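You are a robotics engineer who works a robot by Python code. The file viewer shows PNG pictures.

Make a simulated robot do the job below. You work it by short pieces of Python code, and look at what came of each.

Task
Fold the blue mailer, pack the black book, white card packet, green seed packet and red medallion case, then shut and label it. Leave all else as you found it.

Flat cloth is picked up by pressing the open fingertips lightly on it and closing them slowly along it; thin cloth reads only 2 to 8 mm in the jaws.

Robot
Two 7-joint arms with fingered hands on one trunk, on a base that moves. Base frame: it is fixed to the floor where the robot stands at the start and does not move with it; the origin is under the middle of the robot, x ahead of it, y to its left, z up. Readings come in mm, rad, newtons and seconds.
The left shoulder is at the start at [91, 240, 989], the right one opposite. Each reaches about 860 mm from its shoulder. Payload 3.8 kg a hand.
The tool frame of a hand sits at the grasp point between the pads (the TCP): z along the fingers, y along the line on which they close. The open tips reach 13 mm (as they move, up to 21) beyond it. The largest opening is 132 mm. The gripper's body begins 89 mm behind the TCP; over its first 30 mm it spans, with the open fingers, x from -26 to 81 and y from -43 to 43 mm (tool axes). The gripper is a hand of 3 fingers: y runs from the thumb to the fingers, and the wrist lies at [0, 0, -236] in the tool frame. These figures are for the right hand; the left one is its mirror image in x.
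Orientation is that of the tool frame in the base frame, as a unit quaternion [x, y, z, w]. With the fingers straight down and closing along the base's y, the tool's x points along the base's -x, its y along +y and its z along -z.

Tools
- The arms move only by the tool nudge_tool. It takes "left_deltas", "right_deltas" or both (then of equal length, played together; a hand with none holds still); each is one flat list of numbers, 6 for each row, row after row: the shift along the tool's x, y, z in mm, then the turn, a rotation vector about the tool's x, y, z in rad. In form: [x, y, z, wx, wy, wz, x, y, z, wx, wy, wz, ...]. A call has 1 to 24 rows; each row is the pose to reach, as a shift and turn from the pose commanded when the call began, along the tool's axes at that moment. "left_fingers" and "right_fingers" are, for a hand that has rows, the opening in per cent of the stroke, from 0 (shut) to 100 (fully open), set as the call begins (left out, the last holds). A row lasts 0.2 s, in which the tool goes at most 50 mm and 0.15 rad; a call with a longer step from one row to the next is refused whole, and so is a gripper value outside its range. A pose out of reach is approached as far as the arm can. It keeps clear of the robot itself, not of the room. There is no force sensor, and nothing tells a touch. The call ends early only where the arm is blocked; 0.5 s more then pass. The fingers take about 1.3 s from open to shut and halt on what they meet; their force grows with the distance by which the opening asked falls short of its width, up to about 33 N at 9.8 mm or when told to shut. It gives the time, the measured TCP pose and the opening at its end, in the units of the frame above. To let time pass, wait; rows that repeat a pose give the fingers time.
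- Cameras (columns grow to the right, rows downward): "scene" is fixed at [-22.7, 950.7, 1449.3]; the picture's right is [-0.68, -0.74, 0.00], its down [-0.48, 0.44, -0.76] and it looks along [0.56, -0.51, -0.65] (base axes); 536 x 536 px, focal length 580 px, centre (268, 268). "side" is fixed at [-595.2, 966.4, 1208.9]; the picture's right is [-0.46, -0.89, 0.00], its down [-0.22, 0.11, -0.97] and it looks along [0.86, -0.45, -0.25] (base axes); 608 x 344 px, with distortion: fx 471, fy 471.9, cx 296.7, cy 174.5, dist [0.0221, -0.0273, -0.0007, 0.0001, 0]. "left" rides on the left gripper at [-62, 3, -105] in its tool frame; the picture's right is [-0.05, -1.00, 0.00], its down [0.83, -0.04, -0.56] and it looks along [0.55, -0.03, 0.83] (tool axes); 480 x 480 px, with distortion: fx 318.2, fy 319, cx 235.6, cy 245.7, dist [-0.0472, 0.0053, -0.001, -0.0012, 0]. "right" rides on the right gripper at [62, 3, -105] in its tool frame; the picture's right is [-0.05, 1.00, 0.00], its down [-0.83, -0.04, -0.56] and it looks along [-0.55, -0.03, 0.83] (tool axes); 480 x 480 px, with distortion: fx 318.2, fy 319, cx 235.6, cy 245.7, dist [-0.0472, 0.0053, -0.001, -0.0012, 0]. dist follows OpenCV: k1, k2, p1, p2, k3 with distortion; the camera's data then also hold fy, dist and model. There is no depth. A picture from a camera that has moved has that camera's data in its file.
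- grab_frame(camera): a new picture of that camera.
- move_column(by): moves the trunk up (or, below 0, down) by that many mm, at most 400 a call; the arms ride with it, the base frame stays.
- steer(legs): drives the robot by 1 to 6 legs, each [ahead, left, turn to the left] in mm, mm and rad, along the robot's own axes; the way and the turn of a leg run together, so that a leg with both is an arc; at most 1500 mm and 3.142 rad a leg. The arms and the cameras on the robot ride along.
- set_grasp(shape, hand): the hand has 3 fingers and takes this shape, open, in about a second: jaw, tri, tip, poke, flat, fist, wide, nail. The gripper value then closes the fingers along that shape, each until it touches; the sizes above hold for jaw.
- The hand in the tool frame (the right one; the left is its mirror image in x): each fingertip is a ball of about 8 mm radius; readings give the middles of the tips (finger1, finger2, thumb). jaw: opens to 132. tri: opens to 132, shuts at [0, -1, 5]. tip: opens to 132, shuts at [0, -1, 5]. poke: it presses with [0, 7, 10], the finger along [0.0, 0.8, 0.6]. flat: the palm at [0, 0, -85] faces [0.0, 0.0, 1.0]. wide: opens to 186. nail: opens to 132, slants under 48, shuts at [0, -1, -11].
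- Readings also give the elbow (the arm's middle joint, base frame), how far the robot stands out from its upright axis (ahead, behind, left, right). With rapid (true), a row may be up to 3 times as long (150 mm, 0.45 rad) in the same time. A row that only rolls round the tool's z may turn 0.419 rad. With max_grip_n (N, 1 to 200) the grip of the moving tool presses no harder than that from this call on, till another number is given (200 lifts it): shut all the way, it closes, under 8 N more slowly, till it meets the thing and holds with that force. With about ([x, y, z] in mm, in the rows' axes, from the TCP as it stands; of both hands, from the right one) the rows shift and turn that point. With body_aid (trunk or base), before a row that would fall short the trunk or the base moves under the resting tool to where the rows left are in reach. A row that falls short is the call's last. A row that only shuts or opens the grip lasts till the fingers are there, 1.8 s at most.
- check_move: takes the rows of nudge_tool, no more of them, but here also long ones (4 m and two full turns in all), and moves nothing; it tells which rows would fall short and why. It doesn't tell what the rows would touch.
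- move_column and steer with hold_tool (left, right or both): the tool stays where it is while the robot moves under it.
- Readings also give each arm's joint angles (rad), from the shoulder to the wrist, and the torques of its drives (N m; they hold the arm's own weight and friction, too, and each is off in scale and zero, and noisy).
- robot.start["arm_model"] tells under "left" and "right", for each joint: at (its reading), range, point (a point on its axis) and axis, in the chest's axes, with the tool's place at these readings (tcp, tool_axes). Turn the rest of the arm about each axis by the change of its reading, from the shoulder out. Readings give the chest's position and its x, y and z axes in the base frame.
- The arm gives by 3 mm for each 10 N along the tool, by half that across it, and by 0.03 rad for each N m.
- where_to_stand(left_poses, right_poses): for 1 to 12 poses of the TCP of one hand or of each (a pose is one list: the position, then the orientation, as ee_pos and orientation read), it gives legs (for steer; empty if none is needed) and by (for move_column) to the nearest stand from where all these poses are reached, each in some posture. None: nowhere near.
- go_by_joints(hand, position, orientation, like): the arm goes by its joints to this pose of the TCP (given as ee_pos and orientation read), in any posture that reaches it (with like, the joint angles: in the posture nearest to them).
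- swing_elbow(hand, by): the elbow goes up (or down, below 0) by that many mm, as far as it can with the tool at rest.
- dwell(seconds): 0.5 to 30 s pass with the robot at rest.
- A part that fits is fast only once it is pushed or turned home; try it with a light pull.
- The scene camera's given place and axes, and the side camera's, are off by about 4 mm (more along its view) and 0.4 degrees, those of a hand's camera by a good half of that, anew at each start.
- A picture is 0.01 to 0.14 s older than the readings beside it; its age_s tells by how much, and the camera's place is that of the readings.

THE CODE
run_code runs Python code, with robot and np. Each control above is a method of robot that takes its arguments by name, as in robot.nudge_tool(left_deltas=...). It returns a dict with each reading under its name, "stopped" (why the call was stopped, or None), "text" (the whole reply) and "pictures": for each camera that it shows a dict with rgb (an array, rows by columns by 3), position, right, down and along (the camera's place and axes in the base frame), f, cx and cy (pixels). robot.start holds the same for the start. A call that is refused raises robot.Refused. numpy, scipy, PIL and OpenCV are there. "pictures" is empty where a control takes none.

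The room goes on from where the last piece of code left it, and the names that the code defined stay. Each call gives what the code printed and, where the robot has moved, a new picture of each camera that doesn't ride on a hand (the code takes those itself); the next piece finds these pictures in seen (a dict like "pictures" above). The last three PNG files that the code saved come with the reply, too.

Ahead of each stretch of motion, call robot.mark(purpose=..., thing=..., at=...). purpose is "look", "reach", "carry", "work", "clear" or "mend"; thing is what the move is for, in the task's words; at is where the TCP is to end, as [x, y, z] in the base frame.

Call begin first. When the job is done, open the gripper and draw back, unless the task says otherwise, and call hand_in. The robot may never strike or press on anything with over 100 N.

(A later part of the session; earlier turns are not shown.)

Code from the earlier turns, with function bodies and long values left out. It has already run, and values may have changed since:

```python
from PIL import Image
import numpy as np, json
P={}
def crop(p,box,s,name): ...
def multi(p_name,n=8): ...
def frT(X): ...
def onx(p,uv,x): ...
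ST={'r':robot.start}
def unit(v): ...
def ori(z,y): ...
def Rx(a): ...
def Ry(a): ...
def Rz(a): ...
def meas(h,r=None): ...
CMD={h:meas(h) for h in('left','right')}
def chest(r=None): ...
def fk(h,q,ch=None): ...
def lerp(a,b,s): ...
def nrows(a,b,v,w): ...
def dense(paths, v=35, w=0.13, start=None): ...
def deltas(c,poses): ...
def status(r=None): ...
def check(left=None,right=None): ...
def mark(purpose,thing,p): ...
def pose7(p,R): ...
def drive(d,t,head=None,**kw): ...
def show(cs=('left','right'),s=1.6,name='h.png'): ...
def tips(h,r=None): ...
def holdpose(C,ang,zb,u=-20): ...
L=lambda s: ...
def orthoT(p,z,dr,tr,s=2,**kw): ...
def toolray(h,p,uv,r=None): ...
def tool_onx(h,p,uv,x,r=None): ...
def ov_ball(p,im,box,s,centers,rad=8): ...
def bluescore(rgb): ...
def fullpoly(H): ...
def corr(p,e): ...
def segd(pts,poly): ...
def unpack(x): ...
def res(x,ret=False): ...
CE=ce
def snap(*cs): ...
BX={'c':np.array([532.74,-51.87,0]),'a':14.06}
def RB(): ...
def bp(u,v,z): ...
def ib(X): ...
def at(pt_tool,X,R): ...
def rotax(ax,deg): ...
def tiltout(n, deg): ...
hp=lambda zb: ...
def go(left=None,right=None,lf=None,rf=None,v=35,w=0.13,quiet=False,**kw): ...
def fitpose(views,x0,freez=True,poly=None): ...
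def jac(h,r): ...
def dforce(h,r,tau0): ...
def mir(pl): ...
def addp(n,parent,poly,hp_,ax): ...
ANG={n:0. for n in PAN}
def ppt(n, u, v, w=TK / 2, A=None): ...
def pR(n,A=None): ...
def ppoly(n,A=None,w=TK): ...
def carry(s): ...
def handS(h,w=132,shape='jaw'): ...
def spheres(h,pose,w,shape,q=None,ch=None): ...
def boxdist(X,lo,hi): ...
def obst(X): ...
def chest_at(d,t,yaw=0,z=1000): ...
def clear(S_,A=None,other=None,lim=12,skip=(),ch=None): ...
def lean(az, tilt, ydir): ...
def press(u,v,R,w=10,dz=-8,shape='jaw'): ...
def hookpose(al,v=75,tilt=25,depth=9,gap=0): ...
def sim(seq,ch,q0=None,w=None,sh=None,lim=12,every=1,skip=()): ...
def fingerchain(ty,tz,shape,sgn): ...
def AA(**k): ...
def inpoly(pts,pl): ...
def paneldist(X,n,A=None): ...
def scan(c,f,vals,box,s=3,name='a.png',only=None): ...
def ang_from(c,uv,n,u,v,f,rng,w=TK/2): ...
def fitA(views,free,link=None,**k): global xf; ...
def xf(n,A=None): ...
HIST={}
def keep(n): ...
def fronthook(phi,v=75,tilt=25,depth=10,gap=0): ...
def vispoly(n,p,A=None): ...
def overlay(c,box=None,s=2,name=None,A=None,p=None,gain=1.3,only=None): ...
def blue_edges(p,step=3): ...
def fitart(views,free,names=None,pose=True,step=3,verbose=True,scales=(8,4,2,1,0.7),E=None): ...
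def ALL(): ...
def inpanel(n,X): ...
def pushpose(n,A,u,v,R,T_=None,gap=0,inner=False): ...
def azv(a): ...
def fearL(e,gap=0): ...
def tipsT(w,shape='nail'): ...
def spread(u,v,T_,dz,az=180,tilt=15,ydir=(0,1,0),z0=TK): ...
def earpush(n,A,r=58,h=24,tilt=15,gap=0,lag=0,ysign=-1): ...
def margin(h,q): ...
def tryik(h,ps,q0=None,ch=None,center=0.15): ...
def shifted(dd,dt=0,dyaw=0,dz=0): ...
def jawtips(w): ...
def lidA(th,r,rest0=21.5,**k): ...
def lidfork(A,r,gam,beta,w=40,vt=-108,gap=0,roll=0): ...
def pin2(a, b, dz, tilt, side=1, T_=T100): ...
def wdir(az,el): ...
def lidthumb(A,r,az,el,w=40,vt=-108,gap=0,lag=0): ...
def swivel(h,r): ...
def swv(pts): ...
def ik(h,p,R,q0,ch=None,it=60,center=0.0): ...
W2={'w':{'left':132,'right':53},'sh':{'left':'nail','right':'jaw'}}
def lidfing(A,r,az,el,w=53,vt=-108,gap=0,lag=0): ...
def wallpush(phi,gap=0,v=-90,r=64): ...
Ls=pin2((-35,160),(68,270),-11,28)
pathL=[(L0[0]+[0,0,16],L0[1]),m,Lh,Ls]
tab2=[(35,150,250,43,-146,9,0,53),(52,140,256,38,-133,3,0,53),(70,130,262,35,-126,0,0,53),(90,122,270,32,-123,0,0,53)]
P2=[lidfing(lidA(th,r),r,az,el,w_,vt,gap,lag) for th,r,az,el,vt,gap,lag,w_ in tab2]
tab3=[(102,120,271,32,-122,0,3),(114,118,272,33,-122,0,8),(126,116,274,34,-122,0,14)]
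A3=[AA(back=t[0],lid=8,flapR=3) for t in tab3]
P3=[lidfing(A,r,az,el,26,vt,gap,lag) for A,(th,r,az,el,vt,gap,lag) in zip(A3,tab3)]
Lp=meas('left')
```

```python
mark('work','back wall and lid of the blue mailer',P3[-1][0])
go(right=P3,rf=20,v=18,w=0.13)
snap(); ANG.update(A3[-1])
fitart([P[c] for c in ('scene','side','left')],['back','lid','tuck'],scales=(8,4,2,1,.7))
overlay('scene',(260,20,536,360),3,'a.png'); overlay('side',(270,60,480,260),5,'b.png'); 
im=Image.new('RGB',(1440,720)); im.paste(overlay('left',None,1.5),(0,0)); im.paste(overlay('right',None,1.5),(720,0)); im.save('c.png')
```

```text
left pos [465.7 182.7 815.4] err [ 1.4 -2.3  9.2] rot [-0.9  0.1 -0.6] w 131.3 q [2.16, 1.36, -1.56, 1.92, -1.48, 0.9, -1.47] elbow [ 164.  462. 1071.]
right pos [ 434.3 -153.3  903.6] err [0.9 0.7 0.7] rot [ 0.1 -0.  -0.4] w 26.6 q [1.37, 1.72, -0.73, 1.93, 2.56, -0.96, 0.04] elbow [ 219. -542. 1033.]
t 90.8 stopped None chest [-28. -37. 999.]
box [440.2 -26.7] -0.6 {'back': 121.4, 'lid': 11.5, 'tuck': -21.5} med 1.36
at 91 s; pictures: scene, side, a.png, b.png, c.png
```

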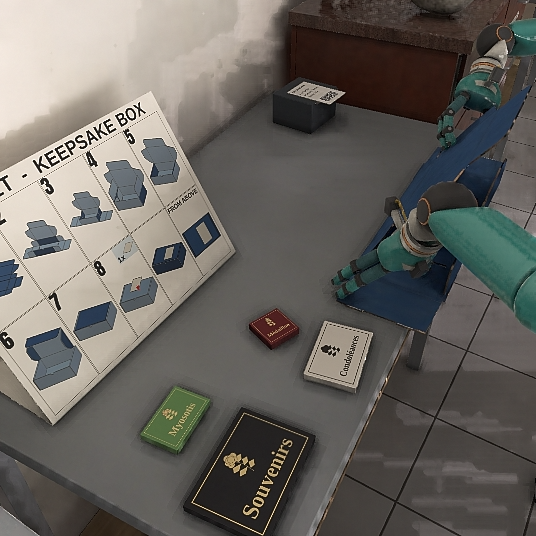

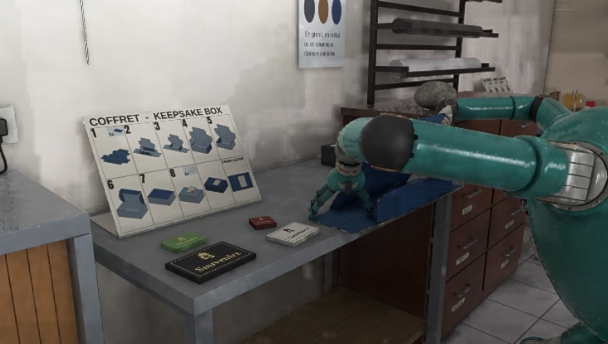

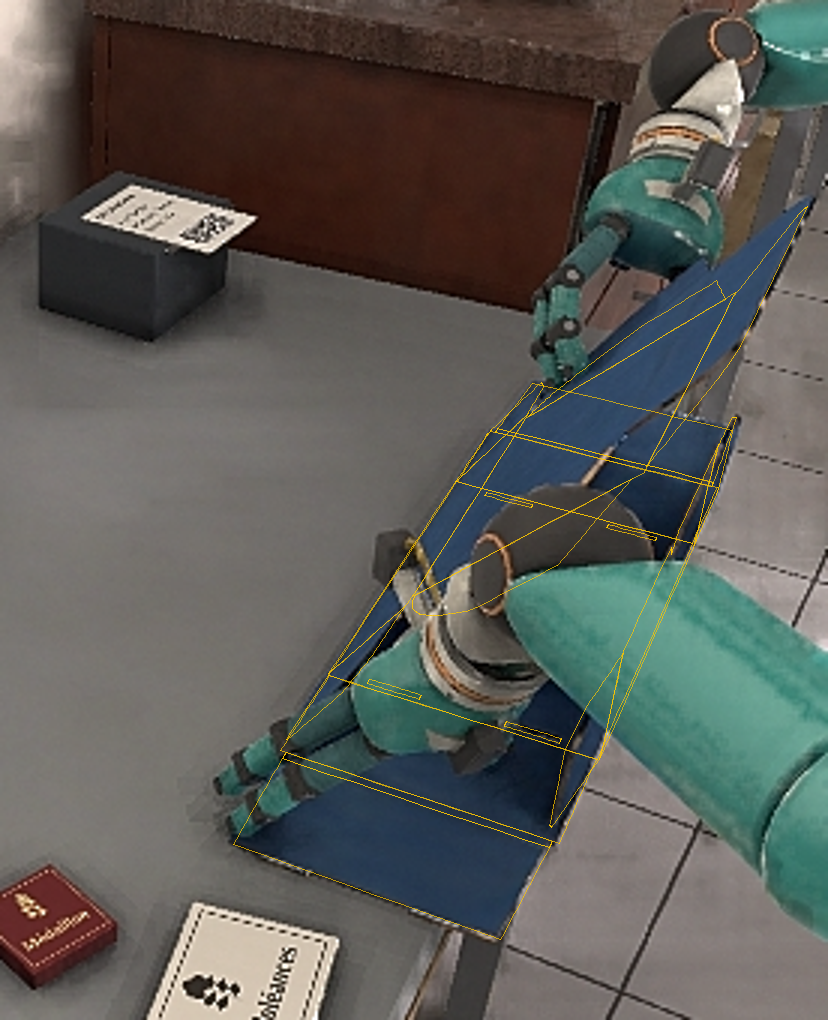

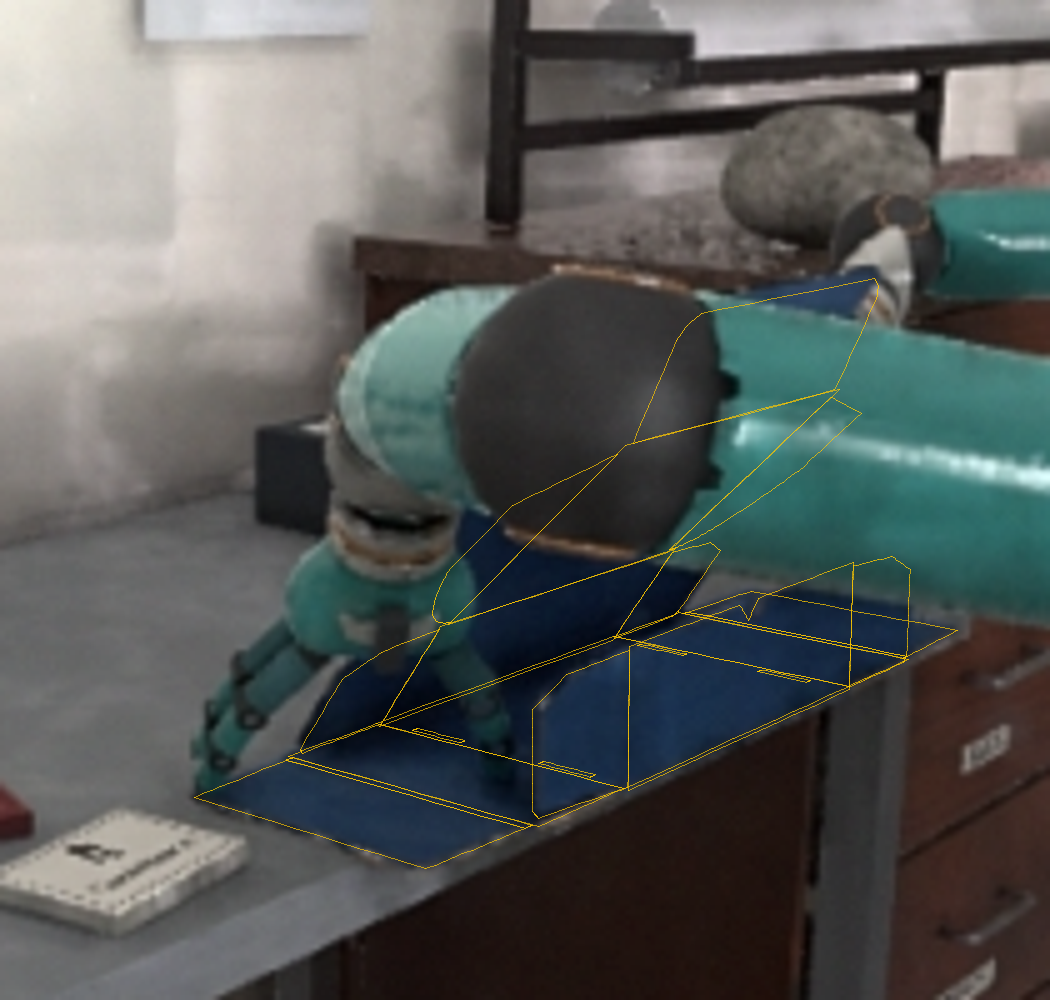

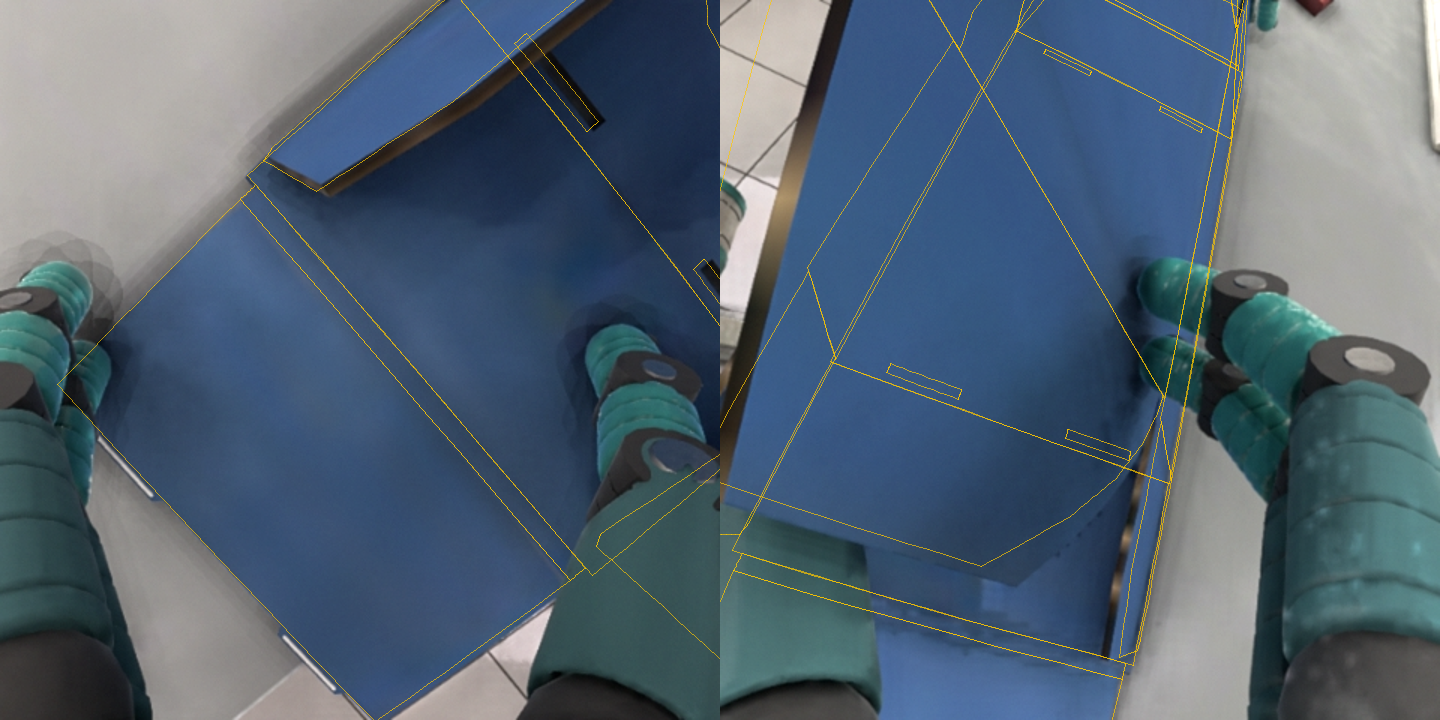

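```python
for l0 in (0,4,8):
    ANG.update(back=123,lid=l0,tuck=0,flapR=5); BX['c']=np.array([441,-27.,0]); BX['a']=-.6
    fitart(ALL(),['back','lid','flapR'],scales=(6,4,2,1,.7))
overlay('scene',(360,60,536,340),4,'a.png'); crop(P['scene'],(360,60,536,340),4,'b.png')
im=Image.new('RGB',(1440,720)); im.paste(overlay('left',None,1.5),(0,0)); im.paste(overlay('right',None,1.5),(720,0)); im.save('c.png')
print(inpanel('lid',tips('right')))
```

```text
box [439.4 -28.2] -0.85 {'back': 124.0, 'lid': 0.3, 'flapR': 1.4} med 0.7
box [439.4 -28.2] -0.85 {'back': 124.0, 'lid': 0.3, 'flapR': 1.4} med 0.7
box [439.4 -28.2] -0.85 {'back': 124.0, 'lid': 0.3, 'flapR': 1.4} med 0.7
[[ 213.3 -105.9   -9.9]
 [ 191.7 -116.3   -8.4]
 [ 215.  -128.6   40.8]]
at 91 s; pictures: a.png, b.png, c.png
```

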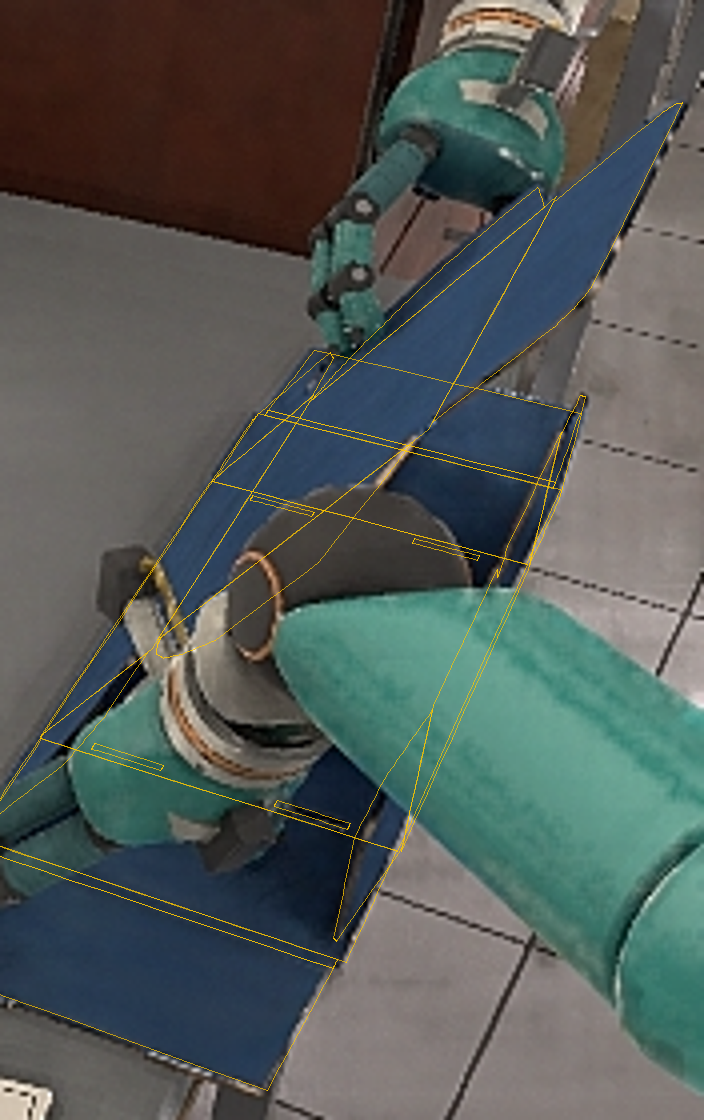

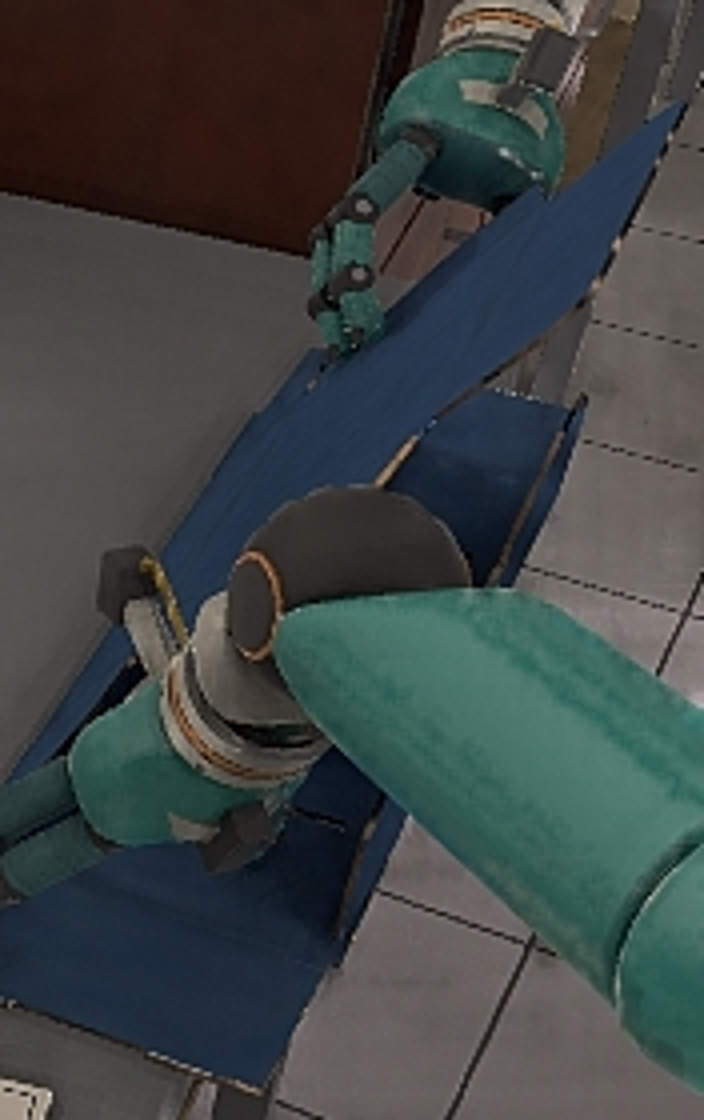

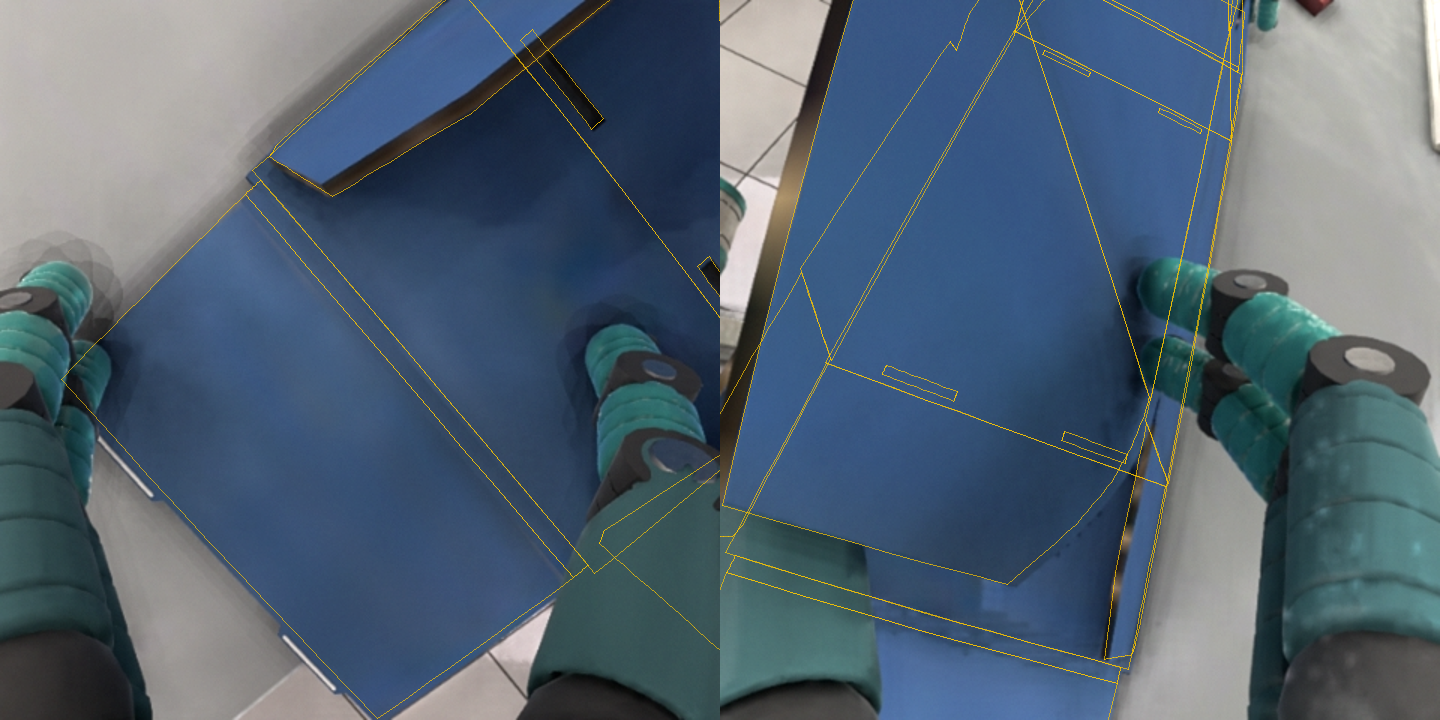

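```python
keep('B124')
def about_back(ps,d):
    c=bp(80,0,1.2); R=rotax(RB()@[0,-1,0],d); return (c+R@(ps[0]-c),R@ps[1])
c0=CMD['right']; p131=about_back(c0,7.3); p131=(p131[0],lerp(c0,p131,0.4)[1])
print(inpanel('lid',tips('right')), ib(p131[0]-c0[0]+bp(0,0,0)))
back=[lidfing(AA(back=th,lid=0,flapR=0),r,az,el,26,vt,gap,lag) for th,r,az,el,vt,gap,lag in((118,113,273,33,-118,0,10),(104,114,271,32,-120,0,4),(92,114,270,32,-122,0,0),(82,114,270,32,-124,2,0))]
q=sim([(meas('left'),p131,AA(back=131.3))]+[(meas('left'),b,AA(back=a)) for b,a in zip(back,(118,104,92,85))],chest(),lim=15,w={'left':132,'right':26},sh=W2['sh'],skip=('table',))
mark('work','back wall and lid of the blue mailer',p131[0])
go(right=[p131],v=8,quiet=True)
snap(); ANG['back']=131; fitart(ALL(),['back','lid','flapR'],scales=(4,2,1,.7)); keep('B131')
overlay('scene',(360,60,536,340),4,'a.png')
im=Image.new('RGB',(1440,720)); im.paste(overlay('left',None,1.5),(0,0)); im.paste(overlay('right',None,1.5),(720,0)); im.save('c.png')
```

```text
[[ 213.3 -105.9   -9.9]
 [ 191.7 -116.3   -8.4]
 [ 215.  -128.6   40.8]] [-1.22349689e+01 -3.47771828e-15 -1.15050910e+01]
0 l ok j4 0.59 q4 1.92 elb [ 165.  452. 1092.] ['t2-sideL -2', 'f2-innerL -3']
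0 r ok j5 0.44 q4 1.98 elb [ 206. -550. 1008.] ['f2-lid -3', 'f2-flapR -6']
1 l ok j4 0.59 q4 1.92 elb [ 165.  452. 1092.] ['cam-flapL 13', 't2-sideL -2', 'f2-innerL -3']
1 r ok j5 0.38 q4 1.87 elb [ 227. -536. 1018.] ['f2-lid 2', 'f2-flapR 1']
2 l ok j4 0.59 q4 1.92 elb [ 165.  452. 1093.] ['cam-flapL 11', 't2-sideL -2', 'f2-innerL -3']
2 r ok j5 0.36 q4 1.79 elb [ 239. -528. 1023.] ['f2-lid 2', 'f2-flapR 1']
3 l ok j4 0.59 q4 1.92 elb [ 165.  452. 1093.] ['t2-sideL -2', 'f2-innerL -3']
3 r ok j5 0.35 q4 1.69 elb [ 253. -518. 1026.] ['f2-lid 1', 'f2-flapR 1']
4 l ok j4 0.59 q4 1.92 elb [ 165.  452. 1093.] ['t2-sideL -2', 'f2-innerL -3']
4 r ok j5 0.35 q4 1.59 elb [ 261. -513. 1014.] ['f2-lid 12', 'f2-flapR 8']
box [440.2 -27.6] -0.84 {'back': 132.5, 'lid': 1.8, 'flapR': 1.0} med 0.67
at 92 s; pictures: scene, side, a.png, c.png
```

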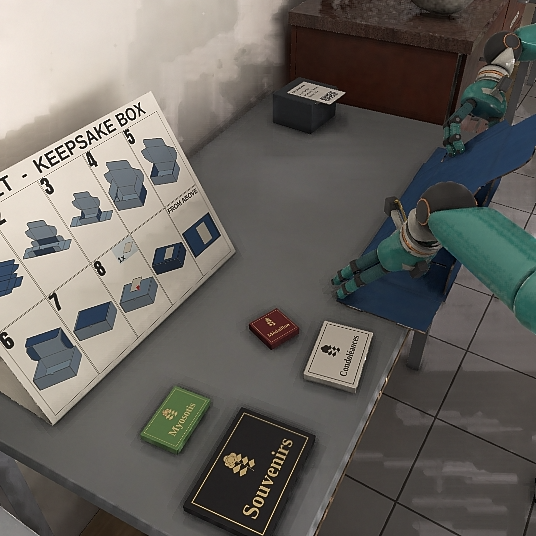

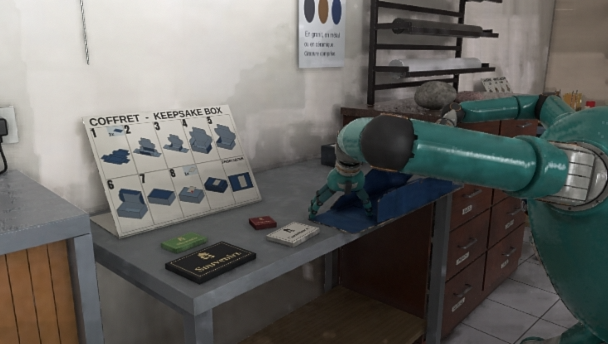

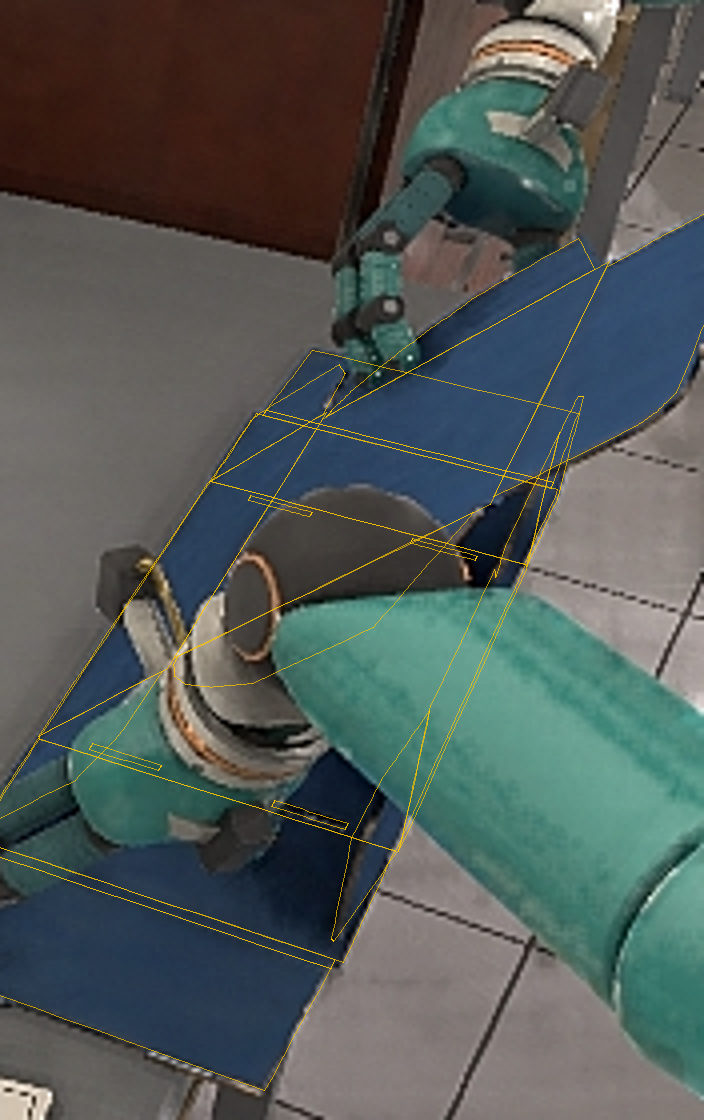

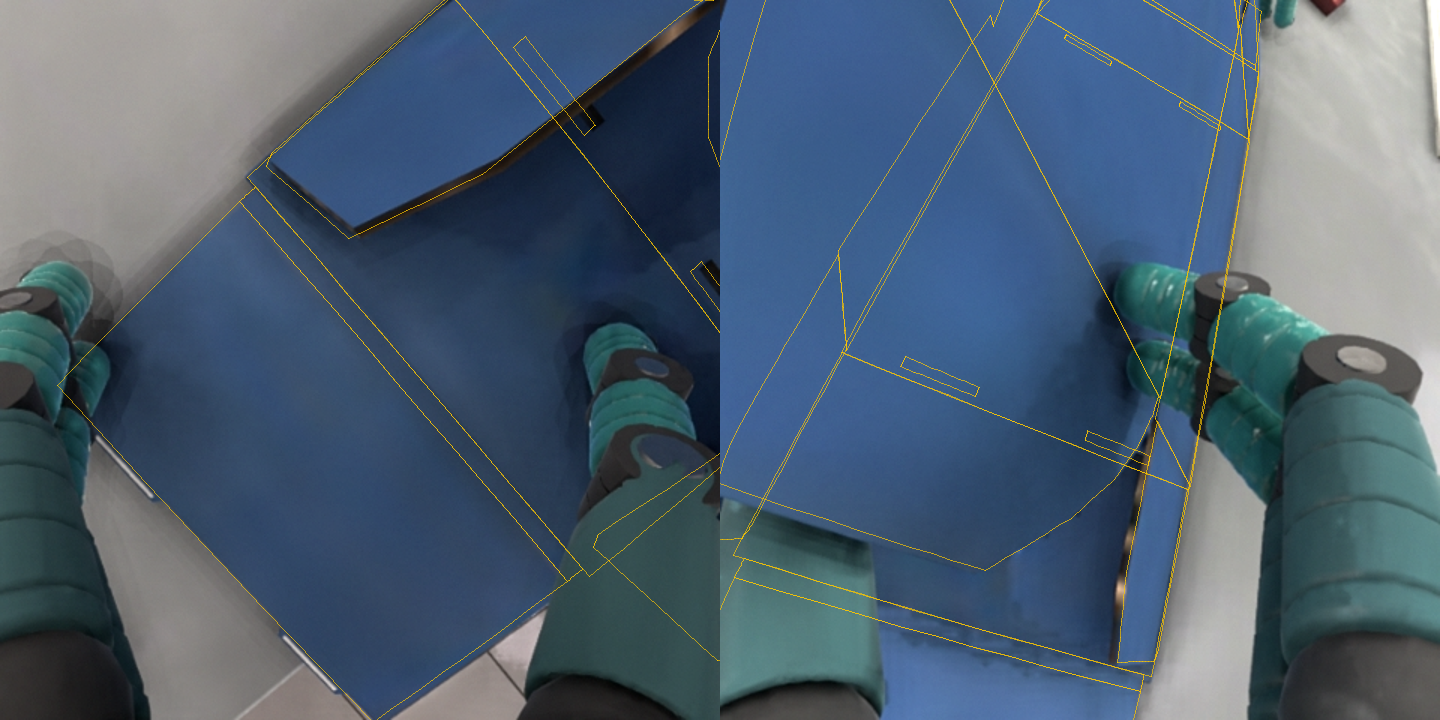

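```python
print(ST['r']['right_fingertips'],HIST['B124'][3]['right_fingertips'])
mark('clear','back wall and lid of the blue mailer',back[-1][0])
go(right=back,v=20,w=0.13)
snap(); ANG.update(back=86,lid=0,flapR=0); fitart(ALL(),['back','lid','flapR','front'],scales=(8,4,2,1,.7)); keep('Bdone')
overlay('scene',(300,20,536,340),3.5,'a.png'); overlay('side',(270,60,480,260),5,'b.png')
im=Image.new('RGB',(1440,720)); im.paste(overlay('left',None,1.5),(0,0)); im.paste(overlay('right',None,1.5),(720,0)); im.save('c.png'); print(inpanel('lid',tips('right')))
```

```text
[[12.3, 19.8, 5.3], [-11.8, 23.5, 6.5], [0.1, -21.9, 5.8]] [[12.3, 26.0, 7.0], [-11.7, 26.5, 8.1], [-0.4, -28.1, 5.9]]
left pos [465.7 182.7 815.5] err [ 1.4 -2.3  9.3] rot [-0.9  0.1 -0.7] w 131.8 q [2.18, 1.36, -1.55, 1.92, -1.47, 0.92, -1.47] elbow [ 167.  459. 1069.]
right pos [ 521.1 -162.   906.4] err [-1.3  0.5 -0.6] rot [-0.2  0.2  0. ] w 25.0 q [1.6, 1.57, -0.91, 1.6, 2.53, -1.07, 0.55] elbow [ 263. -514. 1014.]
t 93.9 stopped None chest [-26. -37. 991.]
box [436.8 -28.5] -1.45 {'back': 83.9, 'lid': 3.8, 'flapR': 1.2, 'front': 97.1} med 1.23
[[ 191.9 -122.7  -19.3]
 [ 171.4 -135.   -16.4]
 [ 184.  -125.2   24.7]]
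at 94 s; pictures: scene, side, a.png, b.png, c.png
```

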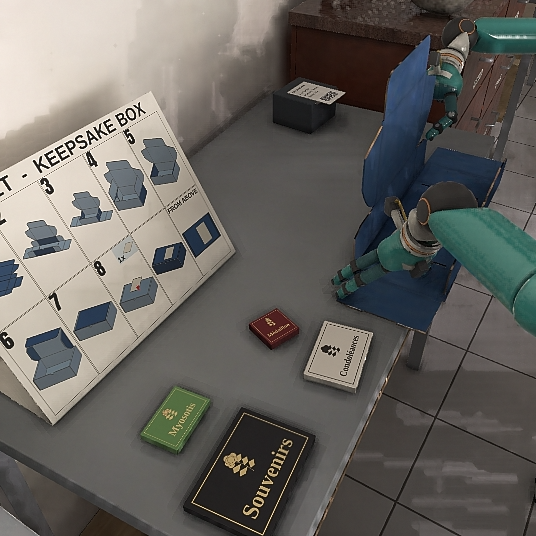

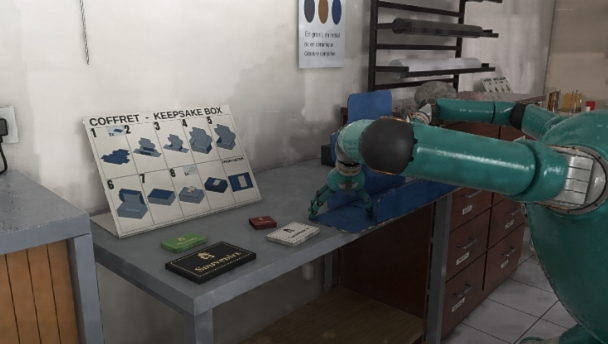

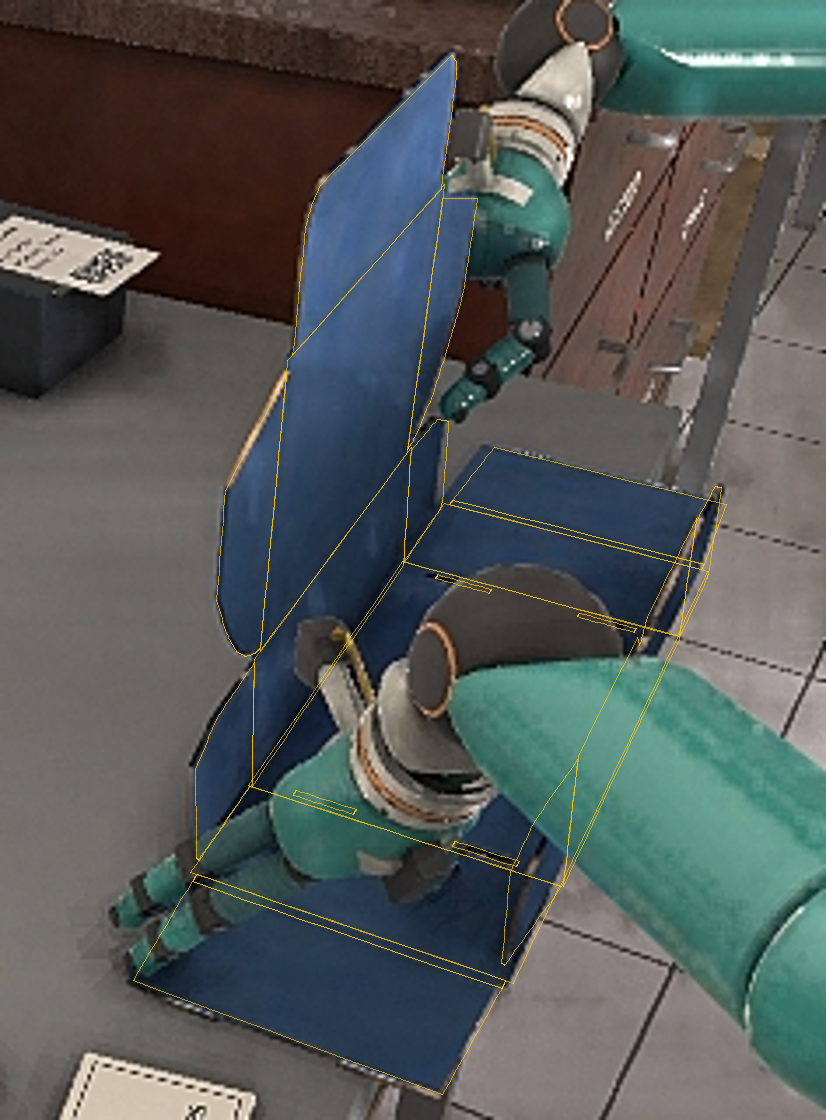

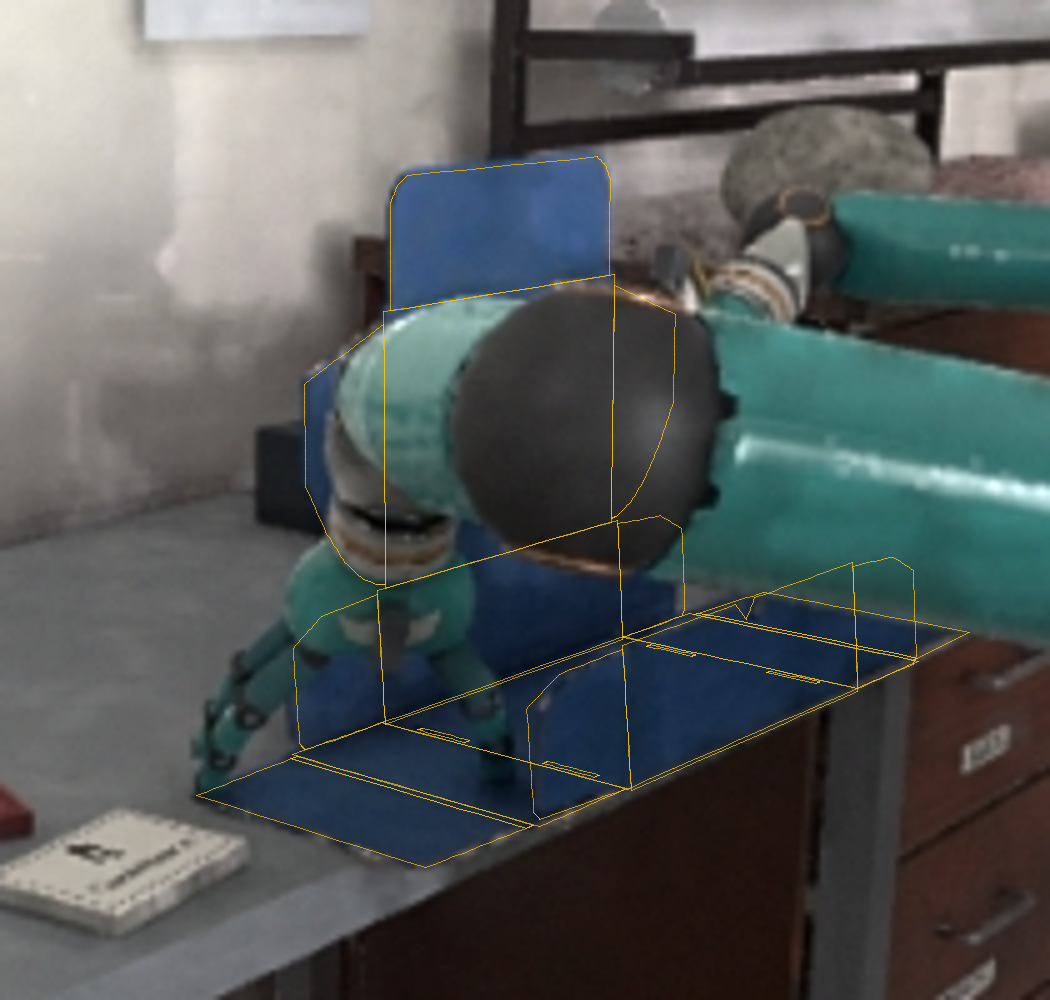

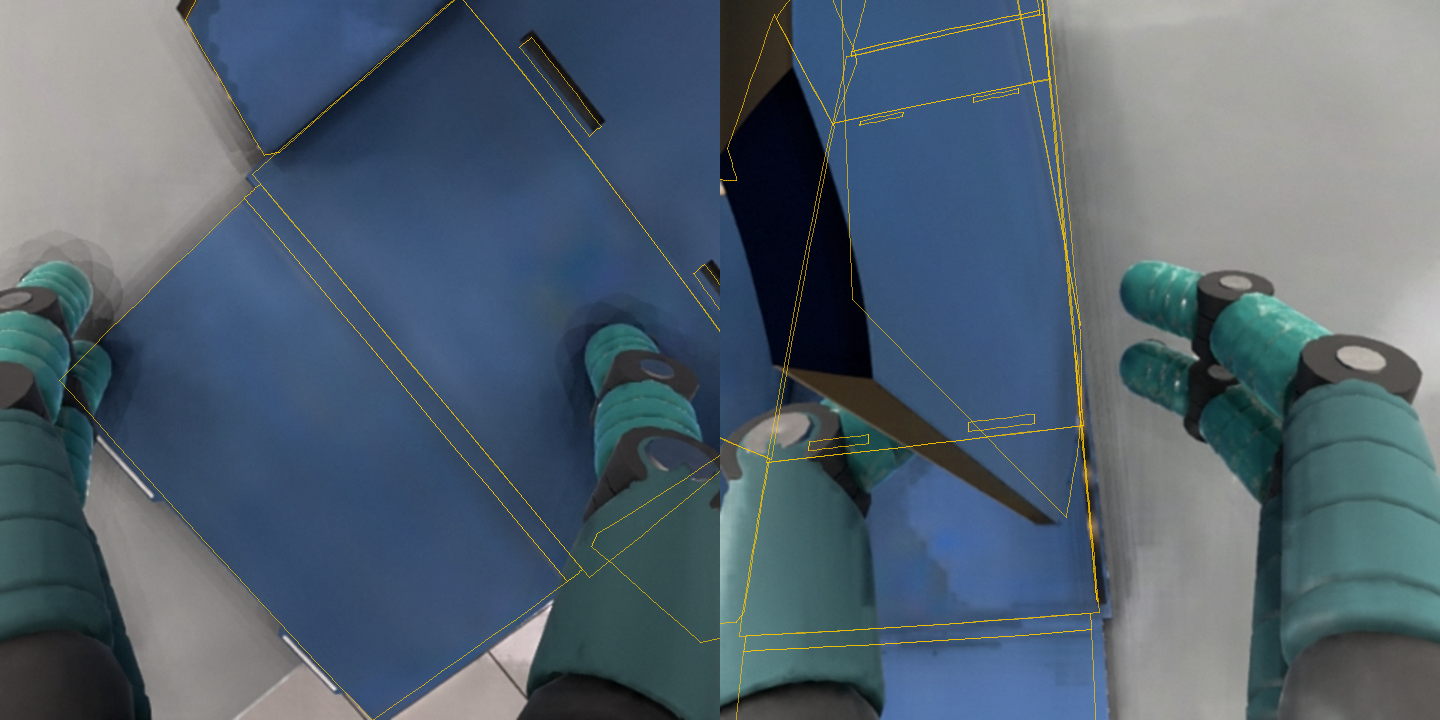

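```python
P['scene']=corr(multi('scene',6),CE['scene']); P['side']=corr(multi('side',6),CE['side'])
for vs in (['scene','side','left'],['scene','side']):
    ANG.update(back=86,lid=0,flapR=0,front=92); BX['c']=np.array([441,-27.6,0]); BX['a']=-.6
    fitart([P[c] for c in vs],['back','lid','front'],scales=(4,2,1,.7))
overlay('scene',(330,20,536,340),3.5,'a.png')
print(ib(tips('right')).round(1))
```

```text
box [437.4 -28.6] -1.31 {'back': 84.1, 'lid': 3.8, 'front': 96.6} med 0.99
box [440.9 -28.2] -1.06 {'back': 86.3, 'lid': 1.9, 'front': 93.7} med 0.7
[[ 105.1 -123.9  111.8]
 [ 101.4 -136.1   91.4]
 [  60.9 -126.1  105.7]]
at 94 s; pictures: a.png
```

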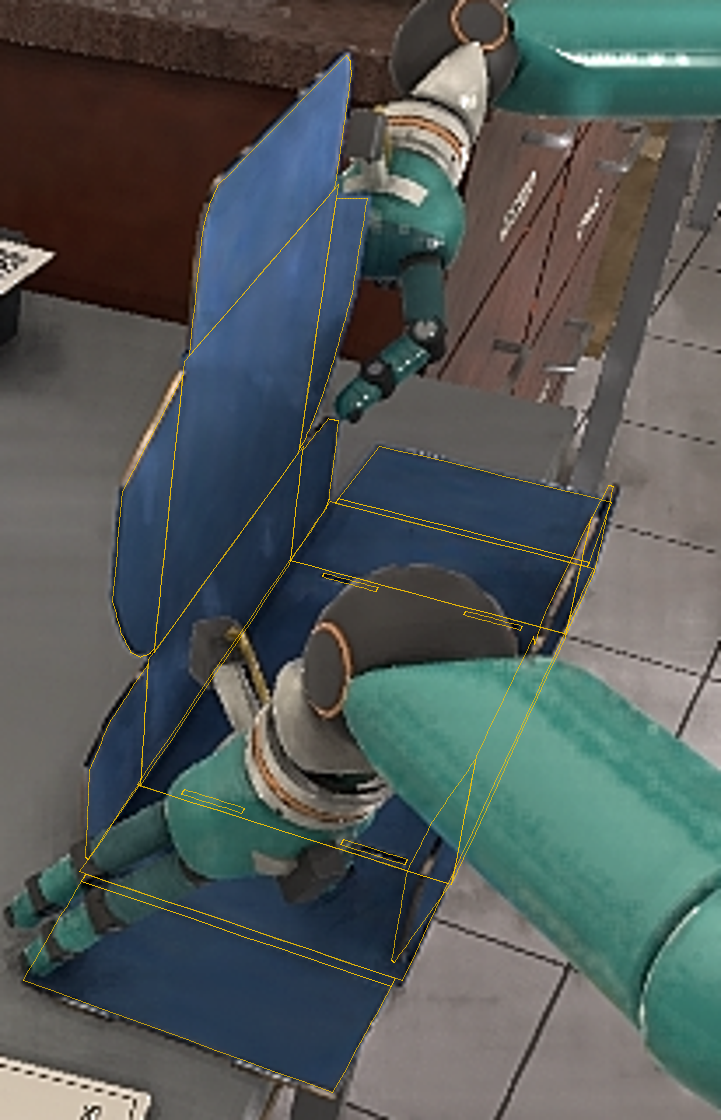

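```python
BX['c']=np.array([440.2,-28.2,0]); BX['a']=-1.1; ANG.update(back=86,lid=2,front=92.5,flapR=0,tuck=0)
def earpull(n,A,az,el,roll,r,h,w,gap=0,ydir=None,hand='right'):
    sv=1 if n[-1]=='L' else -1; su=-1 if n[0]=='f' else 1
    wd=wdir(az,el); y0=np.cross([0,0,1.],wd)*(1 if hand=='right' else -1)   # fingers on the far side for a wrist to the outside
    R=ori(-wd,y0 if ydir is None else ydir); R=rotax(wd,roll)@R
    T_=jawtips(w)[:2]; k=(T_@R.T)[:,2].argmin(); ps=at(T_[k],ppt(n,su*(80+h),sv*(120.5+r),-8.3-gap,A),R)
    nin=pR(n,A)[:,2]; lead=((T_-T_[k])@R.T@nin).max()
    return (ps[0]-nin*lead,R)
tabE=[(0,256,48,-12,60,14,8),(12,254,48,-12,60,17,0),(30,250,48,-12,60,25,0),(55,243,48,-10,61,28,0),(80,236,48,-5,62,26,0),(105,228,48,0,62,24,0),(131,220,48,0,62,22,0)]
PE=[earpull('bearR',AA(bearR=e),az,el,ro,r,h,26,gap) for e,az,el,ro,r,h,gap in tabE]
for p_ in PE: print(ib(jawtips(26)@p_[1].T+p_[0]).round().tolist(), p_[1][:,1].round(2))
m1=lerp(CMD['right'],PE[0],0.45); m1=(m1[0]+RB()@[0,-16,6],m1[1])
rows=dense({'right':[m1,PE[0]]},25,0.14)['right']; Lp=meas('left'); W3={'w':{'left':132,'right':26},'sh':W2['sh']}
def simR(seq,ch=None,q0=None,lim=14,w=26,sh='jaw',h='right',other=None,ow=132,osh='nail',skip=()):
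    ch=ch or chest(); o='left' if h=='right' else 'right'; q=np.array(ST['r'][h+'_joint angles']) if q0 is None else q0
    op=other or meas(o); qo=ik(o,*op,np.array(ST['r'][o+'_joint angles']),ch)[0]; So=spheres(o,op,ow,osh,qo,ch); prev=None
    for i,s in enumerate(seq):
        ps,A=s[:2]; w_=s[2] if len(s)>2 else w
        if prev is not None:
            n=nrows(prev,ps,50,.2)
            for k in range(1,n): q=ik(h,*lerp(prev,ps,k/n),q,ch,it=10)[0]
        q,e,er=ik(h,*ps,q,ch); prev=ps; S_=spheres(h,ps,w_,sh,q,ch); cab=(obst(S_[0])['cab']-S_[1]).min()
        print(i,'E%.0f/%.2f'%(e,er) if e>1 or er>.01 else 'ok','m%.2f j%d'%margin(h,q),'q7 %.1f'%q[6],'elb',fk(h,q,ch)[2][3].round(),'cab %.0f'%cab,clear(S_,A,So,lim,skip,ch))
    return q
q=simR([(r_,AA()) for r_ in rows]+[(p_,AA(bearR=t[0])) for p_,t in zip(PE,tabE)])
```

```text
[[107.0, -165.0, 30.0], [98.0, -180.0, 14.0], [64.0, -157.0, 28.0]] [ 0.9  -0.4  -0.14]
[[88.0, -166.0, 34.0], [78.0, -181.0, 18.0], [44.0, -156.0, 33.0]] [ 0.89 -0.44 -0.14]
[[71.0, -163.0, 43.0], [60.0, -177.0, 28.0], [28.0, -150.0, 42.0]] [ 0.86 -0.5  -0.14]
[[52.0, -154.0, 48.0], [41.0, -168.0, 32.0], [11.0, -137.0, 46.0]] [ 0.81 -0.58 -0.12]
[[36.0, -138.0, 47.0], [25.0, -152.0, 31.0], [-4.0, -119.0, 42.0]] [ 0.78 -0.63 -0.06]
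[[27.0, -115.0, 46.0], [15.0, -129.0, 30.0], [-11.0, -94.0, 38.0]] [ 0.73 -0.68  0.  ]
[[31.0, -88.0, 44.0], [18.0, -100.0, 28.0], [-4.0, -61.0, 36.0]] [ 0.63 -0.78  0.  ]
0 ok m0.42 j5 q7 0.7 elb [ 251. -522. 1009.] cab 21 ['f2-bearR 10', 'cam-flapR 9']
1 ok m0.51 j5 q7 0.8 elb [ 242. -529. 1006.] cab 20 ['f2-bearR 9', 'cam-flapR 14']
2 ok m0.66 j5 q7 0.9 elb [ 240. -530. 1000.] cab 30 ['f2-bearR 9', 'cam-flapR 6']
3 ok m0.72 j4 q7 1.1 elb [ 240. -530.  994.] cab 44 ['t2-bearR 8', 'cam-flapR -1', 'f2-table 6']
4 ok m0.72 j4 q7 1.1 elb [ 240. -530.  994.] cab 44 ['t2-bearR 8', 'cam-flapR -1', 'f2-table 6']
5 ok m0.62 j4 q7 1.2 elb [ 225. -540.  996.] cab 57 ['f2-bearR 0', 'cam-flapR 7', 'f2-sideR 8', 'f2-table 10']
6 ok m0.51 j4 q7 1.4 elb [ 212. -547. 1000.] cab 77 ['f2-bearR 1']
7 ok m0.36 j4 q7 1.6 elb [ 203. -552. 1003.] cab 113 ['f2-bearR 0']
8 ok m0.23 j4 q7 1.9 elb [ 207. -550. 1002.] cab 149 ['f2-bearR 0']
9 ok m0.12 j4 q7 2.2 elb [ 232. -535. 1002.] cab 168 ['t0-front 10', 'f2-bearR 0', 't0-fearR 12']
10 ok m0.09 j4 q7 2.5 elb [ 275. -502. 1003.] cab 155 ['t0-front 14', 'f2-bearR 0']
at 94 s; pictures: none, as the robot has not moved
```

```python
tabE=[(0,247,45,-9,62,14,7),(12,247,45,-9,62,17,0),(30,246,45,-9,62,25,0),(55,245,45,-8,62,27,0),(80,244,45,-5,62,25,0),(105,243,45,0,62,23,0),(131,242,45,0,62,22,0)]
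PE=[earpull('bearR',AA(bearR=e),az,el,ro,r,h,26,gap) for e,az,el,ro,r,h,gap in tabE]
for p_ in PE: print(ib(jawtips(26)@p_[1].T+p_[0]).round().tolist())
m1=lerp(CMD['right'],PE[0],0.45); m1=(m1[0]+RB()@[-2,-8,2],lerp(CMD['right'],PE[0],0.6)[1])
rows=dense({'right':[m1,PE[0]]},20,0.14)['right']
q=simR([(r_,AA()) for r_ in rows]+[(p_,AA(bearR=t[0])) for p_,t in zip(PE,tabE)],lim=20)
```

```text
[[107.0, -169.0, 31.0], [97.0, -182.0, 14.0], [65.0, -155.0, 28.0]]
[[88.0, -169.0, 35.0], [78.0, -183.0, 18.0], [45.0, -156.0, 32.0]]
[[69.0, -165.0, 44.0], [59.0, -179.0, 28.0], [27.0, -151.0, 41.0]]
[[50.0, -155.0, 48.0], [40.0, -169.0, 31.0], [8.0, -141.0, 44.0]]
[[34.0, -139.0, 47.0], [25.0, -153.0, 30.0], [-8.0, -125.0, 42.0]]
[[23.0, -114.0, 46.0], [15.0, -129.0, 29.0], [-20.0, -103.0, 38.0]]
[[26.0, -84.0, 45.0], [18.0, -99.0, 28.0], [-16.0, -72.0, 37.0]]
0 ok m0.43 j5 q7 0.7 elb [ 250. -522. 1009.] cab 27 ['f2-bearR 10', 'cam-flapR 6']
1 ok m0.53 j5 q7 0.8 elb [ 240. -530. 1007.] cab 33 ['f2-bearR 7', 'cam-flapR 4']
2 ok m0.64 j5 q7 0.9 elb [ 231. -536. 1005.] cab 39 ['f2-bearR 6', 'cam-flapR 6']
3 ok m0.68 j4 q7 1.0 elb [ 227. -539.  999.] cab 43 ['f2-bearR 6', 'cam-flapR 6']
4 ok m0.64 j4 q7 1.1 elb [ 224. -541.  994.] cab 48 ['f2-bearR 6', 'cam-flapR 6']
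5 ok m0.61 j4 q7 1.3 elb [ 222. -542.  988.] cab 55 ['f2-bearR 6', 'cam-flapR 6', 'f2-sideR 13', 'f2-table 6']
6 ok m0.61 j4 q7 1.3 elb [ 222. -542.  988.] cab 55 ['f2-bearR 6', 'cam-flapR 6', 'f2-sideR 13', 'f2-table 6']
7 ok m0.54 j4 q7 1.3 elb [ 209. -550.  990.] cab 63 ['f2-bearR 0', 'cam-flapR 18', 'f2-sideR 8', 'f2-spineR 14', 'f2-innerR 18', 'f2-table 10']
8 ok m0.46 j4 q7 1.4 elb [ 198. -555.  995.] cab 80 ['f2-bearR 1', 'f2-sideR 17', 'f2-table 19']
9 ok m0.38 j4 q7 1.5 elb [ 192. -558.  997.] cab 103 ['f2-bearR 0']
10 ok m0.29 j4 q7 1.6 elb [ 194. -557.  996.] cab 128 ['f2-bearR 0', 't0-fearR 17', 'f2-sideR 19']
11 ok m0.22 j4 q7 1.7 elb [ 209. -550.  995.] cab 150 ['f2-base 19', 't0-front 5', 'f2-bearR 0', 't0-fearR 5', 'f2-sideR 18']
12 ok m0.21 j4 q7 1.8 elb [ 238. -532.  996.] cab 152 ['f2-base 17', 't0-front 8', 'f2-bearR -0', 't0-fearR 14', 'f2-table 19']
at 94 s; pictures: none, as the robot has not moved
```

```python
tabE=[(0,247,45,-9,62,14,6),(12,247,45,-9,62,17,0),(30,248,45,-9,62,25,0),(55,251,45,-8,62,27,0)]
PE=[earpull('bearR',AA(bearR=e),az,el,ro,r,h,26,gap) for e,az,el,ro,r,h,gap in tabE]
m1=lerp(CMD['right'],PE[0],0.45); m1=(m1[0]+RB()@[-3,-10,2],lerp(CMD['right'],PE[0],0.6)[1])
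mark('reach','back right ear of the blue mailer',PE[0][0])
go(right=[m1,PE[0]],v=28,w=0.14,quiet=True)
mark('work','back right ear of the blue mailer',PE[-1][0])
go(right=PE[1:],v=14,w=0.13)
snap(); ANG['bearR']=55; fitart([P[c] for c in ('scene','side','right')],['back','lid','bearR','front'],scales=(8,4,2,1,.7))
overlay('scene',(330,20,536,340),3.5,'a.png'); overlay('right',None,2,'c.png')
```

```text
left pos [465.9 182.8 815.5] err [ 1.6 -2.2  9.3] rot [-0.8 -0.  -0.7] w 131.9 q [2.18, 1.36, -1.55, 1.92, -1.47, 0.92, -1.47] elbow [ 167.  459. 1069.]
right pos [ 465.3 -187.   844.9] err [ 2.8 -1.   0.1] rot [-0.1 -0.2 -0.2] w 26.2 q [1.54, 1.85, -1.01, 2.11, 2.14, -0.68, 1.14] elbow [ 195. -549. 1060.]
t 97.1 stopped None chest [-26. -37. 991.]
box [439.8 -26.6] -1.31 {'back': 88.7, 'lid': 0.0, 'bearR': 47.1, 'front': 95.1} med 1.19
at 97 s; pictures: scene, side, a.png, c.png
```

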